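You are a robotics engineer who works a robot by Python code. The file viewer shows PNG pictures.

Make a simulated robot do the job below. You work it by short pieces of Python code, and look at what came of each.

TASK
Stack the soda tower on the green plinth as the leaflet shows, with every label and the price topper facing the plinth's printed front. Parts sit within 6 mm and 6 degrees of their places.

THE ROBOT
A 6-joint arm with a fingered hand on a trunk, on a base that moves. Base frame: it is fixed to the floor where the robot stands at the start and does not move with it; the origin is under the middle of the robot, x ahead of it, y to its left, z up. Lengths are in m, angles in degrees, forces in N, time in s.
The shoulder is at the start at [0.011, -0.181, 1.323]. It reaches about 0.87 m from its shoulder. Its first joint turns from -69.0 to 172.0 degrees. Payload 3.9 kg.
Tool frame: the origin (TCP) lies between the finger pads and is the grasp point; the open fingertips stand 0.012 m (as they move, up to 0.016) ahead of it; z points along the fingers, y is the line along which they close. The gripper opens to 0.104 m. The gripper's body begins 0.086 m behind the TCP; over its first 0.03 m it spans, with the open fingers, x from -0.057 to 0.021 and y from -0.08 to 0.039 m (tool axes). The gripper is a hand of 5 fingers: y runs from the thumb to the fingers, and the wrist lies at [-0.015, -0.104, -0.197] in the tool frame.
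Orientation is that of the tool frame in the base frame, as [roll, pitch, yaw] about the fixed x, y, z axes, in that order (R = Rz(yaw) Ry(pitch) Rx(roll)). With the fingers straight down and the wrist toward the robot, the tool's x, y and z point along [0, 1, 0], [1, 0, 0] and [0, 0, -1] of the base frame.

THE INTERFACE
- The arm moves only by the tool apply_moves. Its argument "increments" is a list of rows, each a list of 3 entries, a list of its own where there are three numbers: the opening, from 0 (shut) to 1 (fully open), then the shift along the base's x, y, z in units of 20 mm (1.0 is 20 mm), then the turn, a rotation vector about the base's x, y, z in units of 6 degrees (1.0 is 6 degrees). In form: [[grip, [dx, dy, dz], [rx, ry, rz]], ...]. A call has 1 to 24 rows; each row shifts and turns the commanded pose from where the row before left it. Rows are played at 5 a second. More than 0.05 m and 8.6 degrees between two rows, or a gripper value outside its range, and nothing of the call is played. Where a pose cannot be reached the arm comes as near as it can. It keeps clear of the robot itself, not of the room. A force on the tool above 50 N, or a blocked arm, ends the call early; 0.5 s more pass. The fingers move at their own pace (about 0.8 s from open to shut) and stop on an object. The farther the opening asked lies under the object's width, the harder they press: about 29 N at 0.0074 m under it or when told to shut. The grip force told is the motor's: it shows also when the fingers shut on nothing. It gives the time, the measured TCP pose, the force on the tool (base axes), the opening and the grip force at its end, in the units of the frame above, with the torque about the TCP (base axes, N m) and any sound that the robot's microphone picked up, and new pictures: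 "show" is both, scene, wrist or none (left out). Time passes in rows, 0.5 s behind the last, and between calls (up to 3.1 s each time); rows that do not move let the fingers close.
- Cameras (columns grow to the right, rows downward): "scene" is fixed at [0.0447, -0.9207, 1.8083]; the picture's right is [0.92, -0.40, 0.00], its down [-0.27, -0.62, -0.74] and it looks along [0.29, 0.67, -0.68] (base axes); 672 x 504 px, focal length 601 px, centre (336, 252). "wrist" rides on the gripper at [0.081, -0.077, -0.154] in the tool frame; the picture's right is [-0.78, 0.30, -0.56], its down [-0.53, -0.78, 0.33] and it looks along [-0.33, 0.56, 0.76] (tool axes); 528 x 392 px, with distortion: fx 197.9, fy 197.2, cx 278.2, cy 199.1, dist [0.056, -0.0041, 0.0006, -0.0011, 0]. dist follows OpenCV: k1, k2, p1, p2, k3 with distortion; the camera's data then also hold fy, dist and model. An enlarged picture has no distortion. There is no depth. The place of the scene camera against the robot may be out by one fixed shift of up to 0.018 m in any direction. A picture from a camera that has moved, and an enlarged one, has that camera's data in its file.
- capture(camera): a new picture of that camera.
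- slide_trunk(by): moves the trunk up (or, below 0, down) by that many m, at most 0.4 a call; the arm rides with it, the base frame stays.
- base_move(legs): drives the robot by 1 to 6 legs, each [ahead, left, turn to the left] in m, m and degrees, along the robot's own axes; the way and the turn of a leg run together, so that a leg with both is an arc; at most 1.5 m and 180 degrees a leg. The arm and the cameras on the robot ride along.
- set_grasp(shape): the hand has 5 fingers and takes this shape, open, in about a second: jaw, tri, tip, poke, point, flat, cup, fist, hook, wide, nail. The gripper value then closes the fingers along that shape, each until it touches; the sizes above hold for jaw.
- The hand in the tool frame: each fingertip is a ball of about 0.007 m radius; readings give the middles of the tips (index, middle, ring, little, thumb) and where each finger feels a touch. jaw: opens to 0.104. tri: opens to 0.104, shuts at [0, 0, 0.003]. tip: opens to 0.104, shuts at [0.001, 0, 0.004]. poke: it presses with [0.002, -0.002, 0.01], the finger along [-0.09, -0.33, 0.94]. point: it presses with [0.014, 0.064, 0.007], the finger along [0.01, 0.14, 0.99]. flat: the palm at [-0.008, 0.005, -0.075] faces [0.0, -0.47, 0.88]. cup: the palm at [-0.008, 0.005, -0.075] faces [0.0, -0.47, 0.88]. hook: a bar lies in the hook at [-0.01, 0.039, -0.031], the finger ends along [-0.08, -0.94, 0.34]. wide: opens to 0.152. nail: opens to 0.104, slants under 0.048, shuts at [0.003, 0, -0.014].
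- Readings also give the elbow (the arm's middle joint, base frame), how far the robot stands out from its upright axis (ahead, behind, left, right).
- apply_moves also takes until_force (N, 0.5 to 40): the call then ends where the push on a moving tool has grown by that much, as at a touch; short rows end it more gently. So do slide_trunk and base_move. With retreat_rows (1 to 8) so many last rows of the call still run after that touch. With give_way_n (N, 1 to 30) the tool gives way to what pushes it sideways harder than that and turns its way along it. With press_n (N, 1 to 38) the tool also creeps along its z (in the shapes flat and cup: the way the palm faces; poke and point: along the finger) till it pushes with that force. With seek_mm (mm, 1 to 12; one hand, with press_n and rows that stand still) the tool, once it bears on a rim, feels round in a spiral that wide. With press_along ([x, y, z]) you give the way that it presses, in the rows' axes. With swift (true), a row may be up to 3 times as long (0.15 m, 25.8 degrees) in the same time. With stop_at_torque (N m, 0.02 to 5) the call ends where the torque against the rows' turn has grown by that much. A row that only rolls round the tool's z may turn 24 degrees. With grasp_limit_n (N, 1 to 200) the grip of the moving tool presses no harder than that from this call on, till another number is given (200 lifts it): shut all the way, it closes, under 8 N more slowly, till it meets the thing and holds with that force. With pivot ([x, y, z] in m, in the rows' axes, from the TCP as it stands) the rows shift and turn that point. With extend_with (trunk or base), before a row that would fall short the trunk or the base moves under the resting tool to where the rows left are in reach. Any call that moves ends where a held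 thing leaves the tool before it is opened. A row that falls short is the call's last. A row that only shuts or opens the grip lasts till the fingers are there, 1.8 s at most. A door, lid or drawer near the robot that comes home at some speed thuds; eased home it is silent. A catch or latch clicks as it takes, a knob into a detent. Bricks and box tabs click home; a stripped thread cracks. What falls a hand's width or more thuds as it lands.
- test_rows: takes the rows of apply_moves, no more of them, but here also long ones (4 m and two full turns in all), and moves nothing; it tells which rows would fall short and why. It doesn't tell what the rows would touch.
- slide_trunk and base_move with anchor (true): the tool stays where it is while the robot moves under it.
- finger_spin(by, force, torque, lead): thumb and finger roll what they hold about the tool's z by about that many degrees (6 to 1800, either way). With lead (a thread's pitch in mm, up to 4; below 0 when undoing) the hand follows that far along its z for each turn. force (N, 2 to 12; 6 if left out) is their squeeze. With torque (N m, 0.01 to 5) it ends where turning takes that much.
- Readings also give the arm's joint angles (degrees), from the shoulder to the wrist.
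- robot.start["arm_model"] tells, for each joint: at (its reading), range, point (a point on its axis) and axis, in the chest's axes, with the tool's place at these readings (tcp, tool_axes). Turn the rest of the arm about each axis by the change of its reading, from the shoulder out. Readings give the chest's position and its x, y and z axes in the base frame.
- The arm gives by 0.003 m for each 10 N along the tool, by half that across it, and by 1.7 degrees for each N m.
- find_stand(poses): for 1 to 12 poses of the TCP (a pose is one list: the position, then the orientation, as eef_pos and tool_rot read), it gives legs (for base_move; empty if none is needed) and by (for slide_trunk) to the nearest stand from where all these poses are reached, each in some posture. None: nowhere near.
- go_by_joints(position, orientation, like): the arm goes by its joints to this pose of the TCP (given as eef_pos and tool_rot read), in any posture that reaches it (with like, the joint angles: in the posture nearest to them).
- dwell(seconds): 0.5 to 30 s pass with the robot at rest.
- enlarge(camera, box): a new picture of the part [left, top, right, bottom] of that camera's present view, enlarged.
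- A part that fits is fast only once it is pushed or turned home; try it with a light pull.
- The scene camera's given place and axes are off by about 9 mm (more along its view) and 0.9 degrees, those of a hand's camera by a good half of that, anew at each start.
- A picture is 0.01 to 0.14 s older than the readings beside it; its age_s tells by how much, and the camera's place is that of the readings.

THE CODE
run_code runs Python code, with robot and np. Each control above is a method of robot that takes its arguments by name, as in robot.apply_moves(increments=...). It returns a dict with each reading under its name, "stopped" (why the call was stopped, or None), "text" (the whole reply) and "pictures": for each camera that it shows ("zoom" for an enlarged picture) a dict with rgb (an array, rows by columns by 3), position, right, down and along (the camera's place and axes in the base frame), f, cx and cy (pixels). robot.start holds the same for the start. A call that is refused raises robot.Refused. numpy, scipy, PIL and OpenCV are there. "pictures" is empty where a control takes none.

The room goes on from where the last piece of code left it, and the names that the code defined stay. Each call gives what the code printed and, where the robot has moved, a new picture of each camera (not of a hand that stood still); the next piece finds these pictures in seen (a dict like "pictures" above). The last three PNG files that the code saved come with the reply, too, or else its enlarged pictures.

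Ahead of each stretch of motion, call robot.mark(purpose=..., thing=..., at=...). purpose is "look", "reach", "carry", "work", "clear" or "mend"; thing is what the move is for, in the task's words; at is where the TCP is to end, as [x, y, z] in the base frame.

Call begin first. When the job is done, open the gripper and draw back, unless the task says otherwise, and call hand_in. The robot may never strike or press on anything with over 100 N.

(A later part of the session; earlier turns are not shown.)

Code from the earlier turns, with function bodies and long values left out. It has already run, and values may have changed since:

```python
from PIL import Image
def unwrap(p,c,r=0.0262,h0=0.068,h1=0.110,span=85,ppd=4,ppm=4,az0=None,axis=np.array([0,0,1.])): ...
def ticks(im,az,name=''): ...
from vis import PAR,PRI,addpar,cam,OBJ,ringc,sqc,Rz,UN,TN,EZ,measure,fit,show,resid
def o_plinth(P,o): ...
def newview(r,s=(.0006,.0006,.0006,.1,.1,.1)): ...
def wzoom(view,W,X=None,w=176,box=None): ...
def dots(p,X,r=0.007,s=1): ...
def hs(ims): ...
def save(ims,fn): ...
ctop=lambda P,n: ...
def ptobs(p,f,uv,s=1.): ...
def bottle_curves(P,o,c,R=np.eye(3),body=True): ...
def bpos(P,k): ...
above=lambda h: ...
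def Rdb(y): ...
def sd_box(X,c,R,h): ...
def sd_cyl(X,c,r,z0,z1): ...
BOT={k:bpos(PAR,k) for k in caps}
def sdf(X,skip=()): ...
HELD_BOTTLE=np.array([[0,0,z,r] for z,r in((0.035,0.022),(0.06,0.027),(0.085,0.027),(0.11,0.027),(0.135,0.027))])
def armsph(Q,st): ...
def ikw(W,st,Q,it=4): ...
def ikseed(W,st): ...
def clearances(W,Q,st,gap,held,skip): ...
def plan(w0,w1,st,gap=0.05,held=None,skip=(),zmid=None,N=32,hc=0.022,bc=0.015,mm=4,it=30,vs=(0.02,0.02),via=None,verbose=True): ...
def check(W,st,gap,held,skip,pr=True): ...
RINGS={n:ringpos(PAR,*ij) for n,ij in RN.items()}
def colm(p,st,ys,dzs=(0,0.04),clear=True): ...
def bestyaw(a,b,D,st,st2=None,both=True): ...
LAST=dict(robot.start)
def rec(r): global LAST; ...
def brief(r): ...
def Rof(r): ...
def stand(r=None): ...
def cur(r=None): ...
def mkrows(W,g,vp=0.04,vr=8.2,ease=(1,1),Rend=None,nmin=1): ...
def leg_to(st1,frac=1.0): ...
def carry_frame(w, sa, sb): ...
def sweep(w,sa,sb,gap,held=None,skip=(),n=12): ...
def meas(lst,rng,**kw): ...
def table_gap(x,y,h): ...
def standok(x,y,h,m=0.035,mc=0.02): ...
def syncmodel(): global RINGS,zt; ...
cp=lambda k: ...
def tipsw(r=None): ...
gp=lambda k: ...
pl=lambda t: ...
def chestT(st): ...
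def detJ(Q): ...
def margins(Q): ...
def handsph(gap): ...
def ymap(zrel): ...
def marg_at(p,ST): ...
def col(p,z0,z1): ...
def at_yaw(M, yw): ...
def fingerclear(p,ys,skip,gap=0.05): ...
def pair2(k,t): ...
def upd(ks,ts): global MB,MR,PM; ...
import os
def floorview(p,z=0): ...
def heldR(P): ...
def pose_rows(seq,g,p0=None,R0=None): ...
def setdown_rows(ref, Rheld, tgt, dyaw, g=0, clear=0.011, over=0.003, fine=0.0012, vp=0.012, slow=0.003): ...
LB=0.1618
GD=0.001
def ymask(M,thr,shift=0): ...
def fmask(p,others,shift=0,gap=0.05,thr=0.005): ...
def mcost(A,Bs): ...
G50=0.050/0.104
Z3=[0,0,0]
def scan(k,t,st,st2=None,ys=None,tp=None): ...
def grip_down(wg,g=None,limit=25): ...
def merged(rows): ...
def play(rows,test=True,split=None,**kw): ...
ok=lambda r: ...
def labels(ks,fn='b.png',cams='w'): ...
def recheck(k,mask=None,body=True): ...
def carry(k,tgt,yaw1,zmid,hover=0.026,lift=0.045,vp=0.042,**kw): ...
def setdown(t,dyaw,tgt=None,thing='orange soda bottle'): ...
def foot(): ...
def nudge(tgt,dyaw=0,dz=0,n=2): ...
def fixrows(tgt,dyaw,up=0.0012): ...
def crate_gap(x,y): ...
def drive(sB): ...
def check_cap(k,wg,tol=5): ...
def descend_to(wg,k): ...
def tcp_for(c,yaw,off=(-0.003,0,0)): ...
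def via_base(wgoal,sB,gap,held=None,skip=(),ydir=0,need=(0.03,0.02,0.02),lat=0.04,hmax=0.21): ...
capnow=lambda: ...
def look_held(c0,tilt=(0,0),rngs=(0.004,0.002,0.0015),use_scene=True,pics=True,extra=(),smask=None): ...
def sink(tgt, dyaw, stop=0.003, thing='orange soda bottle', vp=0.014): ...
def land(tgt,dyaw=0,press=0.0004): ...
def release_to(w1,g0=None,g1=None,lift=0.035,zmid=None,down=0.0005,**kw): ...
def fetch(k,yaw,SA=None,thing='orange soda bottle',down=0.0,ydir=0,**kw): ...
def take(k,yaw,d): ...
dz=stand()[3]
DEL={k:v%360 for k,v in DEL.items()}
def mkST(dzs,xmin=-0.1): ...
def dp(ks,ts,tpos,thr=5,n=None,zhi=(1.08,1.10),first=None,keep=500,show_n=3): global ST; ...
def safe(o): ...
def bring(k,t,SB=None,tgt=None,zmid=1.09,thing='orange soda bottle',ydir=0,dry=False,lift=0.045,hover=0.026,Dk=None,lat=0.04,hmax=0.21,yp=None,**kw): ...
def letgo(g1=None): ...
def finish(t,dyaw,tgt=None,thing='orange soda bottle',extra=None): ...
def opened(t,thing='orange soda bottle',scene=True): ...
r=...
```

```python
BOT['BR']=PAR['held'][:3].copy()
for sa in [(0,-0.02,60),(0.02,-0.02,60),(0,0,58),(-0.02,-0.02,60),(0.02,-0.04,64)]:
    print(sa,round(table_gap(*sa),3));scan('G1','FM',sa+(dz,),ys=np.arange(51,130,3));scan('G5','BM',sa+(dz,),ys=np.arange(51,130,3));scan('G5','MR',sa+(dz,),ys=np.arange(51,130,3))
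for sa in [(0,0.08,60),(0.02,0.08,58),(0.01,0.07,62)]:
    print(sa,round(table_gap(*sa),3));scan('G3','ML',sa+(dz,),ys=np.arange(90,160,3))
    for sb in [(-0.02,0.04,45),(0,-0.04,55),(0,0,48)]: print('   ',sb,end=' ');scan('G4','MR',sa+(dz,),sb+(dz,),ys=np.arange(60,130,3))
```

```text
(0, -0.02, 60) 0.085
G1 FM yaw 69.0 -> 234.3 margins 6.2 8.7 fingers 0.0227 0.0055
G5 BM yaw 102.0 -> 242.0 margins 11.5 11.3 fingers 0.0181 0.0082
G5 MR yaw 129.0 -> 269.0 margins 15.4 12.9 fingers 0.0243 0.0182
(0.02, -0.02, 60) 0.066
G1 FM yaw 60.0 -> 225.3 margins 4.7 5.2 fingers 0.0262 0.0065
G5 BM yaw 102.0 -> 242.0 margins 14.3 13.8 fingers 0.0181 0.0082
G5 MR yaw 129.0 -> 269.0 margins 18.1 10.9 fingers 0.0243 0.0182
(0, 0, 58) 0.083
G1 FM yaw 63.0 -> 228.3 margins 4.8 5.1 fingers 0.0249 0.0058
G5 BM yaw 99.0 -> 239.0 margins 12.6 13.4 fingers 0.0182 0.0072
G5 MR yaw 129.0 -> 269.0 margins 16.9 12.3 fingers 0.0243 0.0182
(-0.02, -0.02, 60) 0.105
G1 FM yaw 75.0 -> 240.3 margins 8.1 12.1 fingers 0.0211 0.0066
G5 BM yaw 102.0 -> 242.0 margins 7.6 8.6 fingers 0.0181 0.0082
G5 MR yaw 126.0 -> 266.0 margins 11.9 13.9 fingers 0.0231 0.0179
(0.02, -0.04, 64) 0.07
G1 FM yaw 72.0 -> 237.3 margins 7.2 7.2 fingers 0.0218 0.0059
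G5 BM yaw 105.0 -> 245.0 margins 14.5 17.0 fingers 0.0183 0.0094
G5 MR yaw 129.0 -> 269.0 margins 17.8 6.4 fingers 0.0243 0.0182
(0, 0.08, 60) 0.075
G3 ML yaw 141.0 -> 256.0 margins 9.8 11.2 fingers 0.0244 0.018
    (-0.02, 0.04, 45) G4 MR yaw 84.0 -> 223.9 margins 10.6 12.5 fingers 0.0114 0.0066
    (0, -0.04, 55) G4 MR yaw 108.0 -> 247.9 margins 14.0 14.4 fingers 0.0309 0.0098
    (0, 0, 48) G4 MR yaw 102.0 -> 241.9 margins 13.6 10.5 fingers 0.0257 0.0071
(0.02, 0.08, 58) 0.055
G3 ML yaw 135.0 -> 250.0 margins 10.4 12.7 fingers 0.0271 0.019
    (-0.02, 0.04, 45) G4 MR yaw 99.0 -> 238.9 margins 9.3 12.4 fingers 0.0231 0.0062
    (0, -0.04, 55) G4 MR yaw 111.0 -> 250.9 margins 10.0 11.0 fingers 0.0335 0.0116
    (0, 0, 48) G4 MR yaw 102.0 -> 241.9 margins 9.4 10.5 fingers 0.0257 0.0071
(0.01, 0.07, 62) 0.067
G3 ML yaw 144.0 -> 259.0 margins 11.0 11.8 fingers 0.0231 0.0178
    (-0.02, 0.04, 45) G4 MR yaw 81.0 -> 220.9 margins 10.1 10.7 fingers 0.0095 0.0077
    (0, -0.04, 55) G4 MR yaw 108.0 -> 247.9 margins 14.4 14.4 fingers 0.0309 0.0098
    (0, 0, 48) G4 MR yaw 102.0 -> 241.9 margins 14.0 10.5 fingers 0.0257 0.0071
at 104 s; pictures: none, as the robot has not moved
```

```python
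for sa in [(0.02,0.04,65),(0.02,0.06,62),(0.03,0.05,62),(0.01,0.06,60),(0.04,0.04,65),(0.04,0.02,68),(0.02,0.05,58)]:
    print(sa,round(table_gap(*sa),3));scan('G3','ML',sa+(dz,),ys=np.arange(90,160,3));scan('G4','BM',sa+(dz,),ys=np.arange(72,130,3));scan('G1','FM',sa+(dz,),ys=np.arange(51,110,3));scan('G5','MR',sa+(dz,),ys=np.arange(90,150,3))
```

```text
(0.02, 0.04, 65) 0.062
G3 ML yaw 147.0 -> 262.0 margins 7.9 9.5 fingers 0.0219 0.0177
G4 BM yaw 129.0 -> 268.9 margins 18.2 13.0 fingers 0.0299 0.0178
G1 FM yaw 108.0 -> 273.3 margins 7.9 1.6 fingers 0.0223 0.0223
G5 MR yaw 90.0 -> 230.0 margins 14.8 -20.0 fingers 0.0192 0.0054
(0.02, 0.06, 62) 0.058
G3 ML yaw 141.0 -> 256.0 margins 10.0 12.7 fingers 0.0244 0.018
G4 BM yaw 126.0 -> 265.9 margins 15.2 14.0 fingers 0.0315 0.0175
G1 FM yaw 108.0 -> 273.3 margins 3.8 2.8 fingers 0.0223 0.0223
G5 MR yaw 90.0 -> 230.0 margins 14.7 -20.0 fingers 0.0192 0.0054
(0.03, 0.05, 62) 0.049
G3 ML yaw 141.0 -> 256.0 margins 8.9 10.1 fingers 0.0244 0.018
G4 BM yaw 126.0 -> 265.9 margins 13.8 13.7 fingers 0.0315 0.0175
G1 FM yaw 105.0 -> 270.3 margins 2.6 4.0 fingers 0.0236 0.0225
G5 MR yaw 90.0 -> 230.0 margins 14.1 -20.0 fingers 0.0192 0.0054
(0.01, 0.06, 60) 0.067
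G3 ML yaw 141.0 -> 256.0 margins 5.7 6.5 fingers 0.0244 0.018
G4 BM yaw 117.0 -> 256.9 margins 13.6 16.2 fingers 0.0364 0.0168
G1 FM yaw 108.0 -> 273.3 margins 4.7 7.1 fingers 0.0223 0.0223
G5 MR yaw 90.0 -> 230.0 margins 18.1 -20.0 fingers 0.0192 0.0054
(0.04, 0.04, 65) 0.042
G3 ML yaw 144.0 -> 259.0 margins 10.9 13.4 fingers 0.0231 0.0178
G4 BM yaw 129.0 -> 268.9 margins 15.7 10.0 fingers 0.0299 0.0178
G1 FM yaw 108.0 -> 273.3 margins 2.8 2.2 fingers 0.0223 0.0223
G5 MR yaw 90.0 -> 230.0 margins 10.6 -20.0 fingers 0.0192 0.0054
(0.04, 0.02, 68) 0.046
G3 ML yaw 150.0 -> 265.0 margins 8.9 10.1 fingers 0.0209 0.0178
G4 BM yaw 129.0 -> 268.9 margins 18.3 6.7 fingers 0.0299 0.0178
G1 FM yaw 108.0 -> 273.3 margins 7.6 1.1 fingers 0.0223 0.0223
G5 MR yaw 90.0 -> 230.0 margins 11.4 -20.0 fingers 0.0192 0.0054
(0.02, 0.05, 58) 0.058
G3 ML yaw 90.0 -> 205.0 margins -20.0 6.4 fingers 0.0194 0.0244
G4 BM yaw 114.0 -> 253.9 margins 10.3 12.2 fingers 0.0361 0.0147
G1 FM yaw 108.0 -> 273.3 margins 0.8 2.6 fingers 0.0223 0.0223
G5 MR yaw 147.0 -> 287.0 margins 13.4 2.8 fingers 0.0328 0.0196
at 104 s; pictures: none, as the robot has not moved
```

```python
def release_to(w1,g0=None,g1=None,lift=0.035,zmid=None,down=0,**kw):
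    g0=g0 or G50;g1=g1 or g0;c0=cur()
    W=plan(c0+[0,0,lift,0],w1,stand(),max(g0,g1)*0.104,None,(),zmid=zmid,hc=0.02,**kw)
    return mkrows(np.vstack([c0,c0+[0,0,0.012,0],W]),lambda s:g0+(g1-g0)*np.clip((s-0.25)*2,0,1),vp=0.045,vr=8.4,ease=(1,1))
SA=(-0.012,-0.02,60);TG='green soda bottle'
y,yp=scan('G1','FM',SA+(dz,),ys=np.arange(51,130,3))
d=fetch('G1',y,SA,thing=TG)
if d is not None:
    r=take('G1',y,d);bring('G1','FM',thing=TG,dry=True)
```

```text
G1 FM yaw 72.0 -> 237.3 margins 7.4 10.4 fingers 0.0218 0.0059
via [0.01 0.   0.   0.  ] clear [0.1123 0.021  1.    ] base ok True [ 0.5792  0.1348  0.9443 42.3   ]
{'ik': 0.0, 'margin': 7.324, 'arm': 0.104, 'hand': 0.02, 'held': 1.0, 'trunk': 0.111, 'dq': 1.723, 'len': 0.104, 'ztop': 0.967} at (np.int64(9), np.int64(5))
5 rows
pos [0.579, 0.1357, 0.9447] rot [-179.9, 0.3, 42.5] F [-0.7, 0.1, 0.7] gap 0.0494 0.0 base [-0.0989, 0.0215, 30.3] chest [-0.1195, 0.0073, 1.2982] t 105.7  
   > joints allow a turn about the tool's z of: [10.0, -140.0]
pos [0.5234, 0.4099, 0.945] rot [180.0, 0.1, 71.9] F [-0.4, -0.6, 0.6] gap 0.0494 0.1 base [-0.0144, -0.023, 59.6] chest [-0.0209, -0.0438, 1.2983] t 108.1  
gaps 0.131 0.1
cap off (mm) [-1.  -1.2 -0.2] 50
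{'ik': 0.0, 'margin': 5.632, 'arm': 0.113, 'hand': 0.023, 'held': 1.0, 'trunk': 0.167, 'dq': 7.531, 'len': 0.045, 'ztop': 0.945} at (np.int64(6), np.int64(6))
pos [0.5113, 0.4135, 0.9104] rot [180.0, 0.2, 71.9] F [-1.5, 0.6, 0.7] gap 0.0219 9.5 base [-0.0144, -0.023, 59.6] chest [-0.0212, -0.0438, 1.2983] t 110.9  
   > touch: [[0.0036, 0.0135, 0.0039], [-0.0092, 0.0129, 0.0037], -, -, [-0.001, -0.0152, 0.0033]]
   > joints allow a turn about the tool's z of: [0.0, -140.0]
{'ik': 0.0, 'margin': 3.858, 'arm': 0.038, 'hand': 0.029, 'held': 0.014, 'trunk': 0.073, 'dq': 10.198, 'len': 0.454, 'ztop': 1.088} at (np.int64(72), np.int64(8))
[[  0.5113   0.4135   0.9554  71.9   ]
 [  0.5024   0.393    0.9864  96.8558]
 [  0.4809   0.3461   1.0176 121.7753]
 [  0.4552   0.2942   1.0482 146.5056]
 [  0.4295   0.2433   1.0747 170.6784]
 [  0.4075   0.196    1.0883 193.5184]
 [  0.3859   0.1607   1.0745 213.2893]
 [  0.3645   0.1377   1.0263 227.1005]
 [  0.3549   0.1272   0.9604 237.2   ]]
23 rows
not run
at 111 s; pictures: scene, wrist, b.png
```

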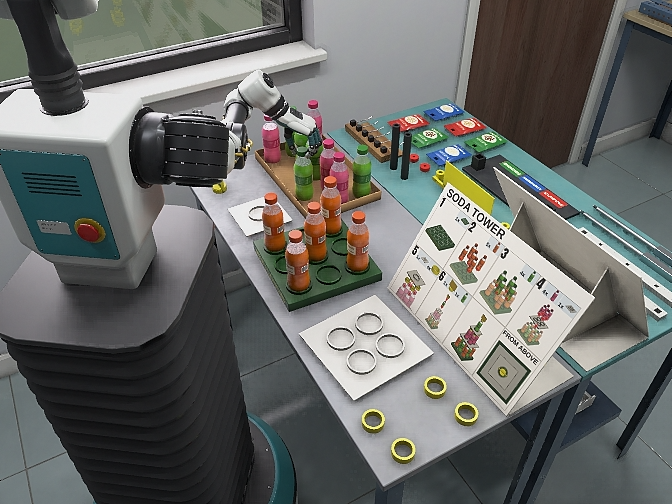

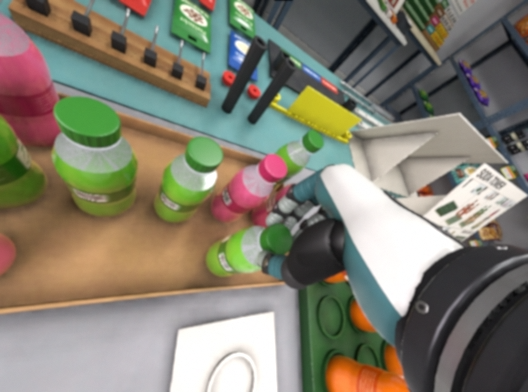

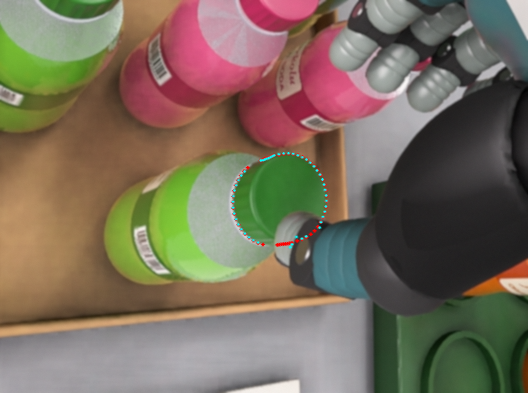

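```python
r=bring('G1','FM',thing=TG,bc=0.019)
if ok(r): sh,wh=look_held(capnow(),extra=[(RINGS['MM'],260,'plinth')]);print('foot off',(foot()-RINGS['FM'])*1000)
```

```text
{'ik': 0.0, 'margin': 3.801, 'arm': 0.038, 'hand': 0.029, 'held': 0.018, 'trunk': 0.075, 'dq': 10.528, 'len': 0.473, 'ztop': 1.1} at (np.int64(44), np.int64(3))
[[  0.5113   0.4135   0.9554  71.9   ]
 [  0.5018   0.3918   0.9887  98.4936]
 [  0.4791   0.3421   1.0219 124.8786]
 [  0.452    0.2878   1.0544 150.7166]
 [  0.4243   0.2357   1.0835 175.4584]
 [  0.4009   0.1892   1.1    198.3266]
 [  0.3811   0.1557   1.085  217.5223]
 [  0.362    0.1355   1.0321 229.4132]
 [  0.3549   0.1272   0.9604 237.2   ]]
23 rows
pos [0.3539, 0.1278, 0.9607] rot [179.8, -0.3, -122.5] F [-0.2, -0.6, -3.8] gap 0.0187 12.5 base [-0.0144, -0.023, 59.6] chest [-0.021, -0.0476, 1.299] t 116.7  
   > touch: [[0.0042, 0.0127, 0.0043], [-0.0088, 0.0141, 0.0038], -, -, [-0.0022, -0.0149, 0.0026]]
   > joints allow a turn about the tool's z of: [40.0, -20.0]
view [-0.0019  0.0012  0.      0.0656 -0.0957 -0.0496]
held [ 0.3566  0.1318  0.9578 -1.2137 -0.1572] rel [-0.0049 -0.0001  0.0029] res [(64, 0.54), (78, 0.44), (296, 0.35), (74, 0.56)]
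foot off [ 0.554  -1.2662 22.4782]
at 117 s; pictures: scene, wrist, a.png
```

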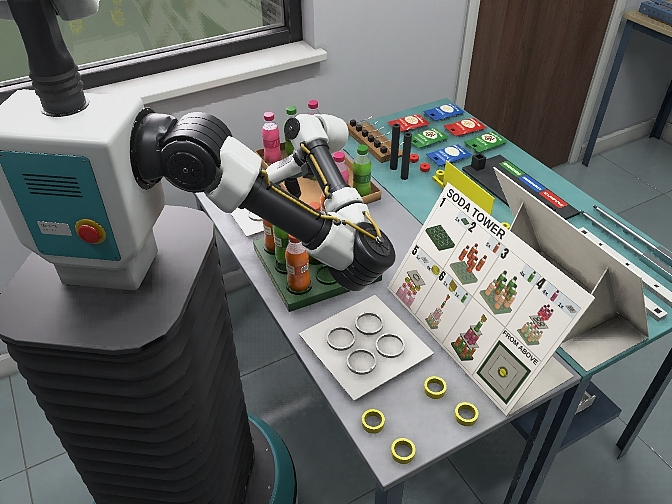

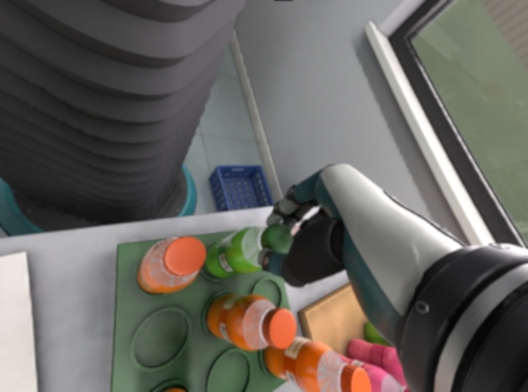

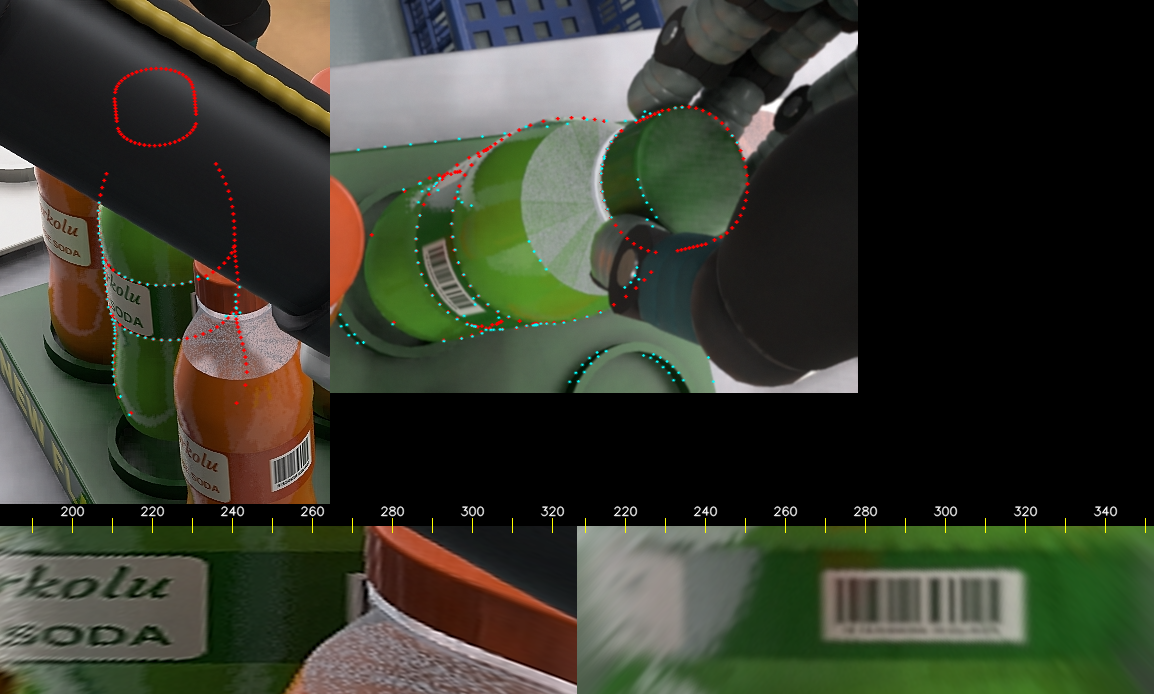

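```python
r=finish('FM',-0.3,thing=TG)
if ok(r): r=opened('FM',TG)
```

```text
pos [0.3543, 0.1232, 0.94] rot [179.1, 0.5, -123.2] F [-0.5, 0.4, -2.0] gap 0.0186 13.3 base [-0.0144, -0.023, 59.6] chest [-0.021, -0.0476, 1.299] t 117.8  
   > touch: [[0.0031, 0.0126, 0.0045], [-0.0093, 0.0144, 0.0032], -, -, [-0.002, -0.0155, 0.003]]
   > joints allow a turn about the tool's z of: [50.0, -20.0]
view [ 0.0007  0.0006  0.      0.0072  0.041  -0.013 ]
held [ 0.3583  0.1289  0.9393  0.1694 -0.0861] rel [-0.0069 -0.0002  0.0008] res [(57, 0.27), (81, 0.42), (262, 0.32), (65, 0.41)]
foot off [ 1.9904 -0.3198  3.9227]
pos [0.3519, 0.1263, 0.9357] rot [179.1, 0.6, -123.1] F [0.2, 0.7, 1.8] gap 0.0186 12.8 base [-0.0144, -0.023, 59.6] chest [-0.0214, -0.0477, 1.2991] t 118.8  
   > touch: [[0.0036, 0.0125, 0.0043], [-0.0088, 0.0142, 0.0036], -, -, [-0.0019, -0.0153, 0.0026]]
   > joints allow a turn about the tool's z of: [60.0, -20.0]
pos [0.3516, 0.1265, 0.9359] rot [179.1, 0.6, -123.1] F [0.6, -0.6, -0.9] gap 0.0482 0.0 base [-0.0144, -0.023, 59.6] chest [-0.0213, -0.0477, 1.2991] t 121.1  
   > mean force: [0.01, -0.1, 0.02]
   > joints allow a turn about the tool's z of: [60.0, -20.0]
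view [-0.0001  0.0004  0.0001  0.064  -0.0146  0.0098]
held [ 0.3555  0.1301  0.9354 -0.0628 -0.1604] rel [-0.0052 -0.0013  0.0006] res [(51, 0.31), (107, 0.27), (240, 0.33), (45, 0.63)]
cap off [-0.9714  0.4357 -0.0206]
at 121 s; pictures: scene, wrist, b.png, a.png
```

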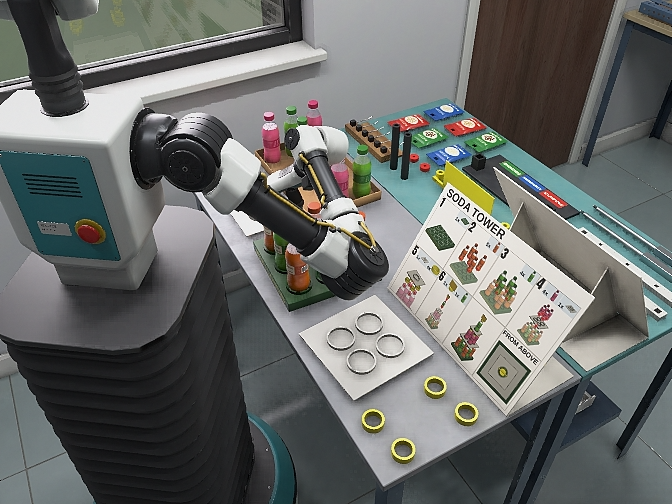

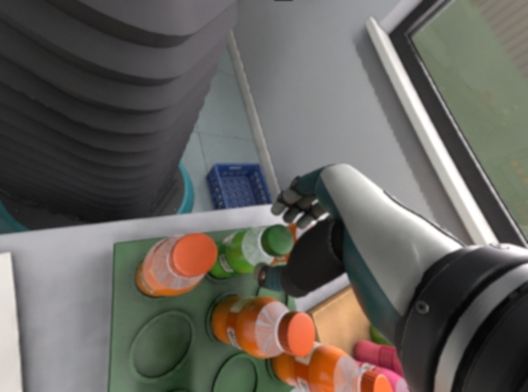

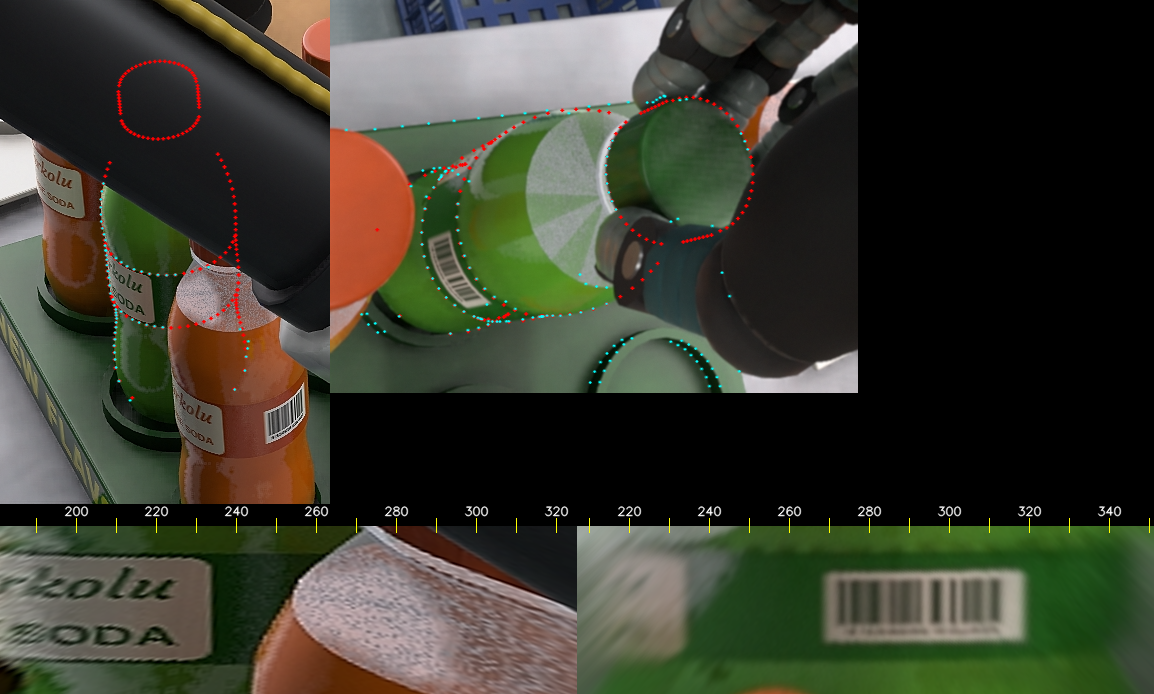

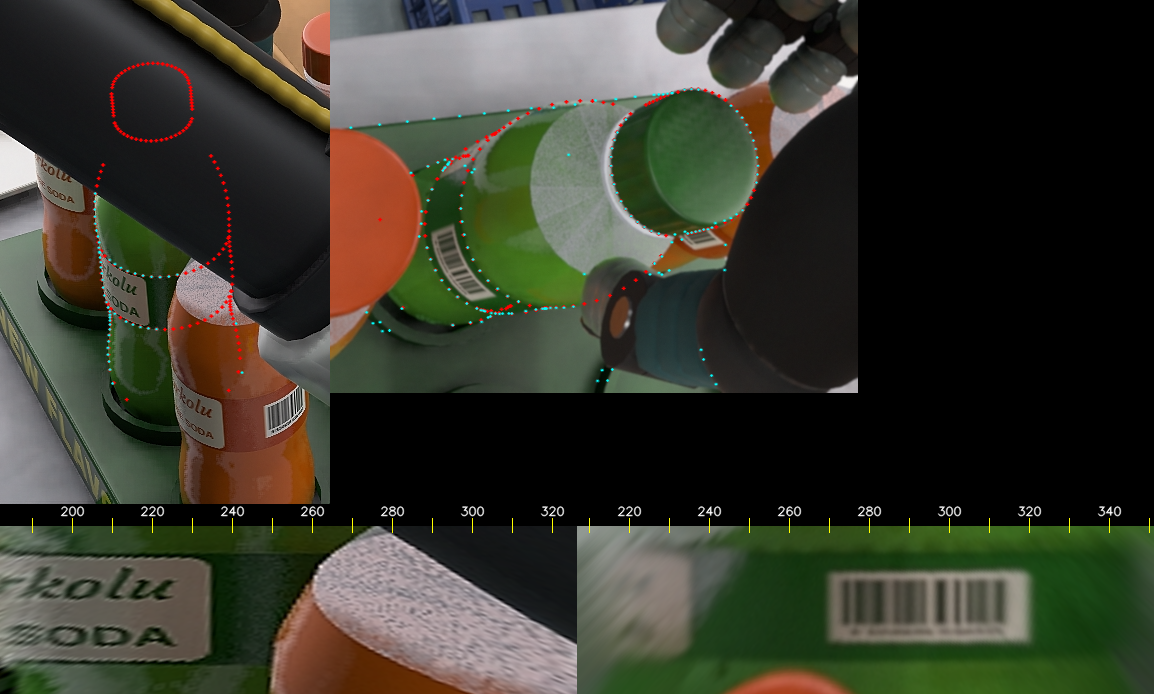

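```python
BOT['FM']=PAR['held'][:3].copy()
y,yp=scan('G5','MR',stand(),ys=np.arange(90,150,3))
d=fetch('G5',y,thing=TG)
if d is not None:
    r=take('G5',y,d);r=bring('G5','MR',thing=TG,bc=0.019,zmid=1.11)
    if ok(r): sh,wh=look_held(capnow(),extra=[(RINGS['MM'],260,'plinth')]);print('foot off',(foot()-RINGS['MR'])*1000)
```

```text
G5 MR yaw 126.0 -> 266.0 margins 12.1 12.5 fingers 0.0231 0.0179
{'ik': 0.0, 'margin': 8.021, 'arm': 0.057, 'hand': 0.019, 'held': 1.0, 'trunk': 0.163, 'dq': 4.9, 'len': 0.39, 'ztop': 0.972} at (np.int64(9), np.int64(8))
16 rows
pos [0.6614, 0.3522, 0.9427] rot [-179.7, 0.3, 126.2] F [-0.5, -0.4, 0.9] gap 0.0486 0.1 base [-0.0144, -0.023, 59.6] chest [-0.0213, -0.0439, 1.2983] t 125.4  
   > joints allow a turn about the tool's z of: [50.0, -50.0]
cap off (mm) [ 0.3  0.2 -0.2] 58
{'ik': 0.0, 'margin': 11.967, 'arm': 0.103, 'hand': 0.023, 'held': 1.0, 'trunk': 0.182, 'dq': 5.44, 'len': 0.035, 'ztop': 0.943} at (np.int64(6), np.int64(6))
pos [0.6657, 0.3561, 0.9083] rot [180.0, -0.1, 125.9] F [-0.4, -1.1, 0.2] gap 0.0181 13.2 base [-0.0144, -0.023, 59.6] chest [-0.0215, -0.0439, 1.2983] t 128.3  
   > touch: [[0.0043, 0.0127, 0.0041], [-0.0088, 0.0126, 0.004], -, -, [0.0007, -0.0155, 0.0032]]
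   > joints allow a turn about the tool's z of: [40.0, -40.0]
{'ik': 0.0, 'margin': 3.911, 'arm': 0.112, 'hand': 0.033, 'held': 0.018, 'trunk': 0.189, 'dq': 6.818, 'len': 0.557, 'ztop': 1.115} at (np.int64(74), np.int64(8))
[[  0.6657   0.3561   0.9533 125.9   ]
 [  0.6594   0.3338   1.0176 147.5573]
 [  0.62     0.286    1.0646 169.4502]
 [  0.5704   0.2301   1.0993 191.4555]
 [  0.5233   0.1714   1.1147 212.8061]
 [  0.4853   0.1155   1.1071 232.1704]
 [  0.4582   0.0755   1.0771 248.0572]
 [  0.4421   0.0578   1.0232 258.5495]
 [  0.4369   0.0515   0.9604 265.9   ]]
20 rows
pos [0.4369, 0.0516, 0.9602] rot [179.9, 0.0, -94.4] F [-0.3, 0.6, -2.2] gap 0.0197 13.1 base [-0.0144, -0.023, 59.6] chest [-0.0193, -0.0472, 1.2978] t 133.5  
   > touch: [[0.0041, 0.0123, 0.0038], [-0.0086, 0.0128, 0.0038], -, -, [0.0, -0.0163, 0.0033]]
   > joints allow a turn about the tool's z of: [10.0, -10.0]
view [-0.0004  0.0005 -0.0011  0.0668  0.0251 -0.0506]
held [ 0.4392  0.0559  0.9611 -0.789  -0.7939] rel [-0.0045 -0.002  -0.0009] res [(107, 0.36), (107, 0.65), (285, 0.38), (93, 0.36)]
foot off [ 4.3262 -0.7767 25.7804]
at 133 s; pictures: scene, wrist, b.png, a.png
```

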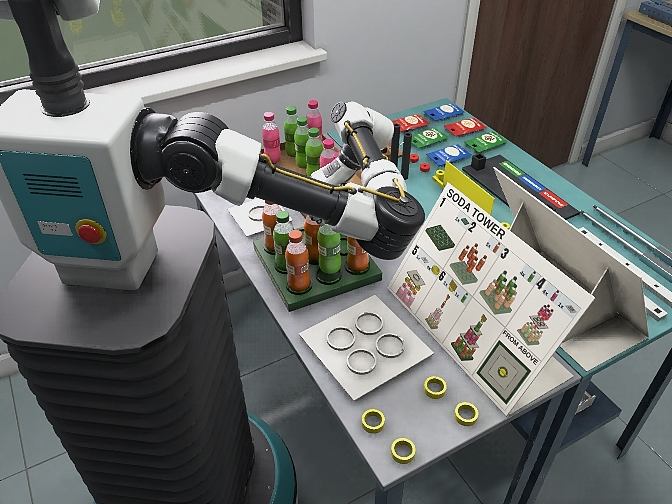

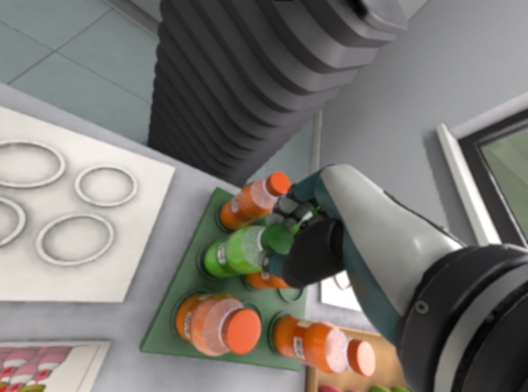

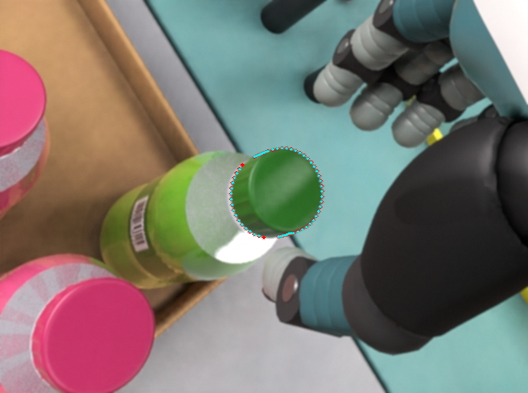

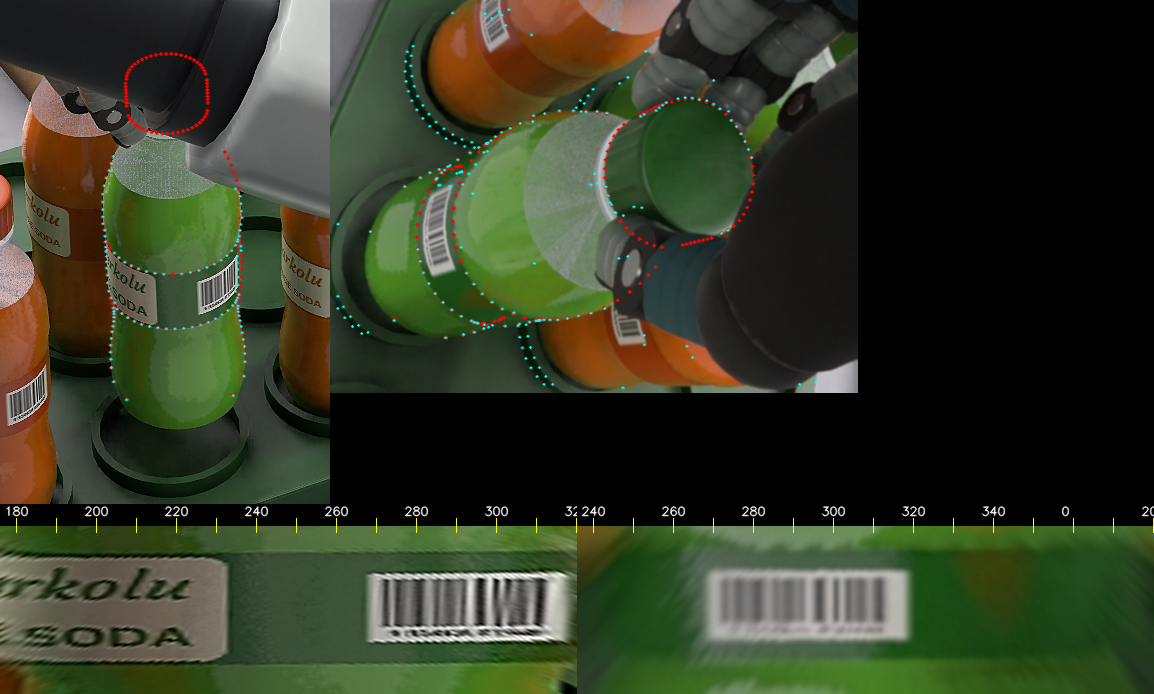

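```python
r=finish('MR',0.4,thing=TG)
if ok(r): r=opened('MR',TG)
os.remove('b.png')
```

```text
pos [0.4325, 0.05, 0.9373] rot [179.1, 0.8, -94.0] F [-0.2, -0.7, -2.2] gap 0.0197 12.6 base [-0.0144, -0.023, 59.6] chest [-0.0193, -0.0472, 1.2978] t 134.6  
   > touch: [[0.0041, 0.0117, 0.0039], [-0.0092, 0.013, 0.0034], -, -, [0.0002, -0.0163, 0.0028]]
   > joints allow a turn about the tool's z of: [20.0, -10.0]
view [ 0.0004  0.0002 -0.0003  0.0246  0.1256  0.0564]
held [ 0.4366  0.0549  0.9382  0.4791 -0.1303] rel [-0.0052 -0.0037 -0.0009] res [(108, 0.44), (112, 1.62), (276, 0.32), (109, 0.41)]
foot off [-0.1552  1.8368  2.8333]
pos [0.4343, 0.0497, 0.9329] rot [179.1, 0.7, -93.9] F [0.0, -0.9, -2.6] gap 0.0198 13.2 base [-0.0144, -0.023, 59.6] chest [-0.0194, -0.0473, 1.2978] t 135.5  
   > touch: [[0.0045, 0.0116, 0.0039], [-0.0088, 0.013, 0.0042], -, -, [-0.0003, -0.0158, 0.0034]]
   > joints allow a turn about the tool's z of: [20.0, -10.0]
pos [0.4344, 0.0497, 0.9324] rot [179.1, 0.8, -93.9] F [-0.3, -0.1, 0.6] gap 0.0472 0.0 base [-0.0144, -0.023, 59.6] chest [-0.0197, -0.0473, 1.2979] t 137.4  
   > mean force: [-0.22, 0.09, -0.58]
   > joints allow a turn about the tool's z of: [20.0, -10.0]
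view [0.0002 0.0006 0.0003 0.0851 0.1011 0.0526]
held [ 0.4348  0.0549  0.934   0.8843 -0.5823] rel [-0.0052 -0.0001 -0.0015] res [(121, 0.68), (119, 1.58), (262, 0.36), (101, 0.37)]
cap off [-2.2795  0.4393 -1.365 ]
at 137 s; pictures: scene, wrist, a.png
```

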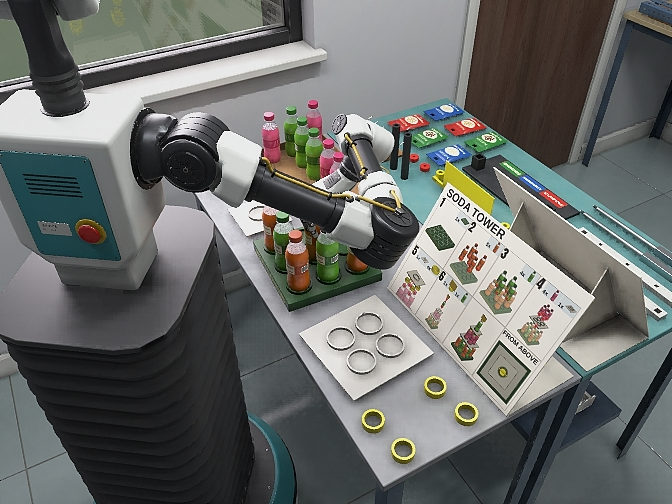

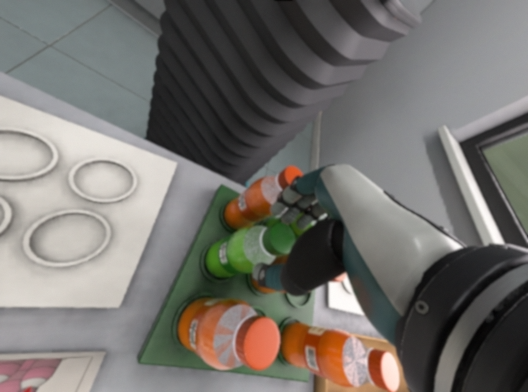

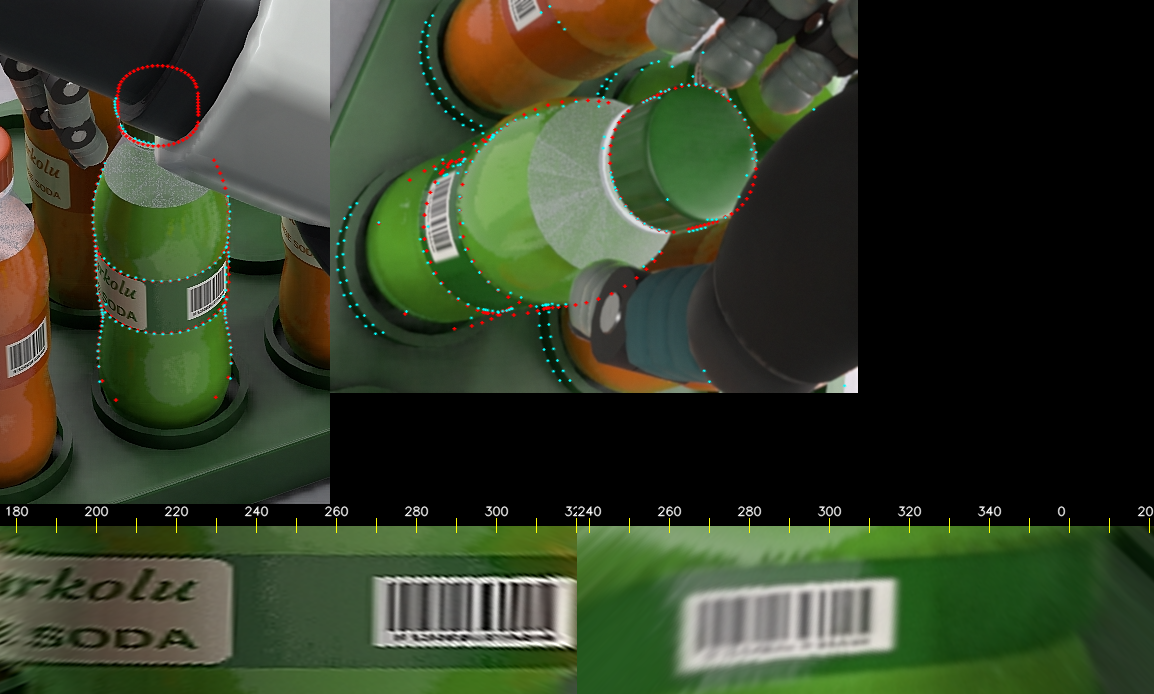

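```python
sh,wh=look_held(BOT['MR'],extra=[(RINGS['MM'],260,'plinth')]);print('cap off',(PAR['held'][:3]-BOT['MR'])*1000)
```

```text
view [0.0002 0.0006 0.0003 0.0855 0.114  0.0531]
held [ 0.4349  0.0549  0.934   0.9314 -0.5559] rel [-0.0052 -0.0001 -0.0016] res [(121, 0.69), (124, 1.67), (265, 0.35), (100, 0.39)]
cap off [-2.2156  0.41   -1.3406]
at 137 s; pictures: a.png
```

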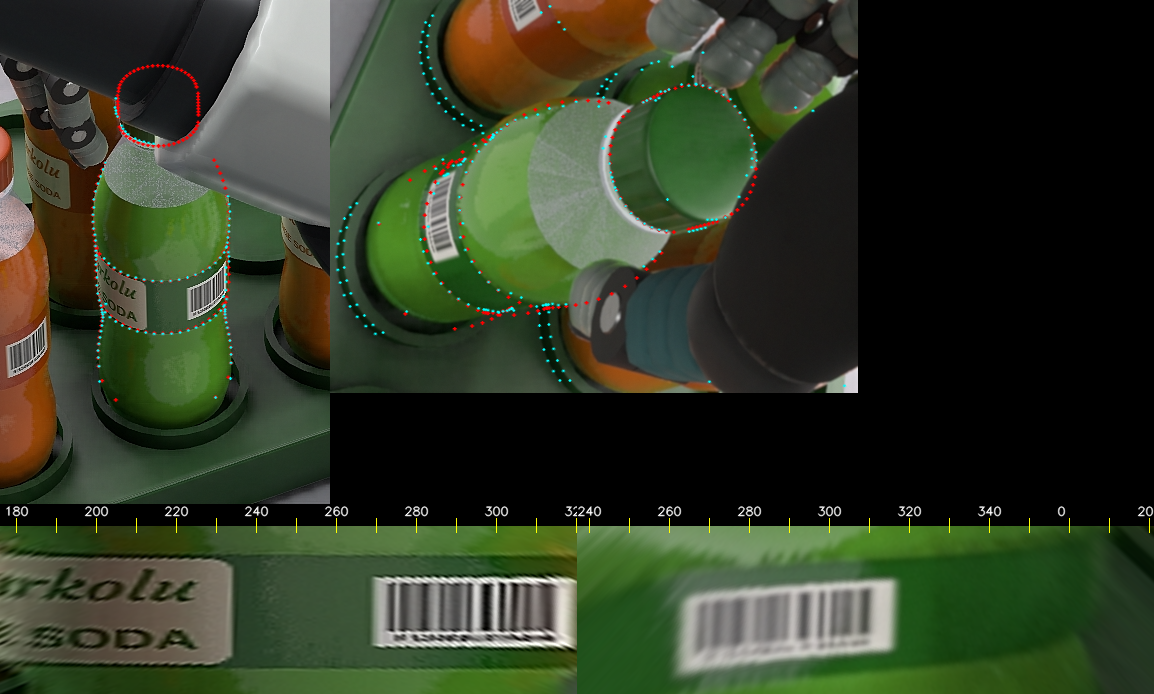

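```python
def refit_upright(c,pics,rngs=(0.005,0.004,0.003,0.002,0.0015)):
    best=None
    for dx,dy in [(0,0),(-.002,0),(.002,0),(0,-.002),(0,.002),(-.002,-.002)]:
        addpar('held',np.r_[c+[dx,dy,0],0,0],[.01,.01,.0002,.02,.02])
        for rng in rngs[2:]: O=meas([(p,'held') for p in pics],rng);fit(O,['held'],it=2)
        sc=sum((np.abs(resid(o,PAR))<1).sum() for o in O)
        if best is None or sc>best[0]: best=(sc,PAR['held'].copy(),O)
    PAR['held']=best[1];print('upright fit',best[0],'off',((best[1][:3]-c)*1000).round(1));return best[2]
O=refit_upright(BOT['MR'],[sh,wh])
ims=[]
for p in (sh,wh):
    im,az=unwrap(cam(p),PAR['held'][:3],ppd=4,ppm=2,r=0.026,span=72);ims.append(ticks(im,az))
save([show(sh,['held'],O,s=2)[:,340:1000],show(wh,['held'],O,s=2)],'a.png');save(ims,'b.png')
```

```text
upright fit 197 off [-1.7 -0.1 -0.1]
at 137 s; pictures: a.png, b.png
```

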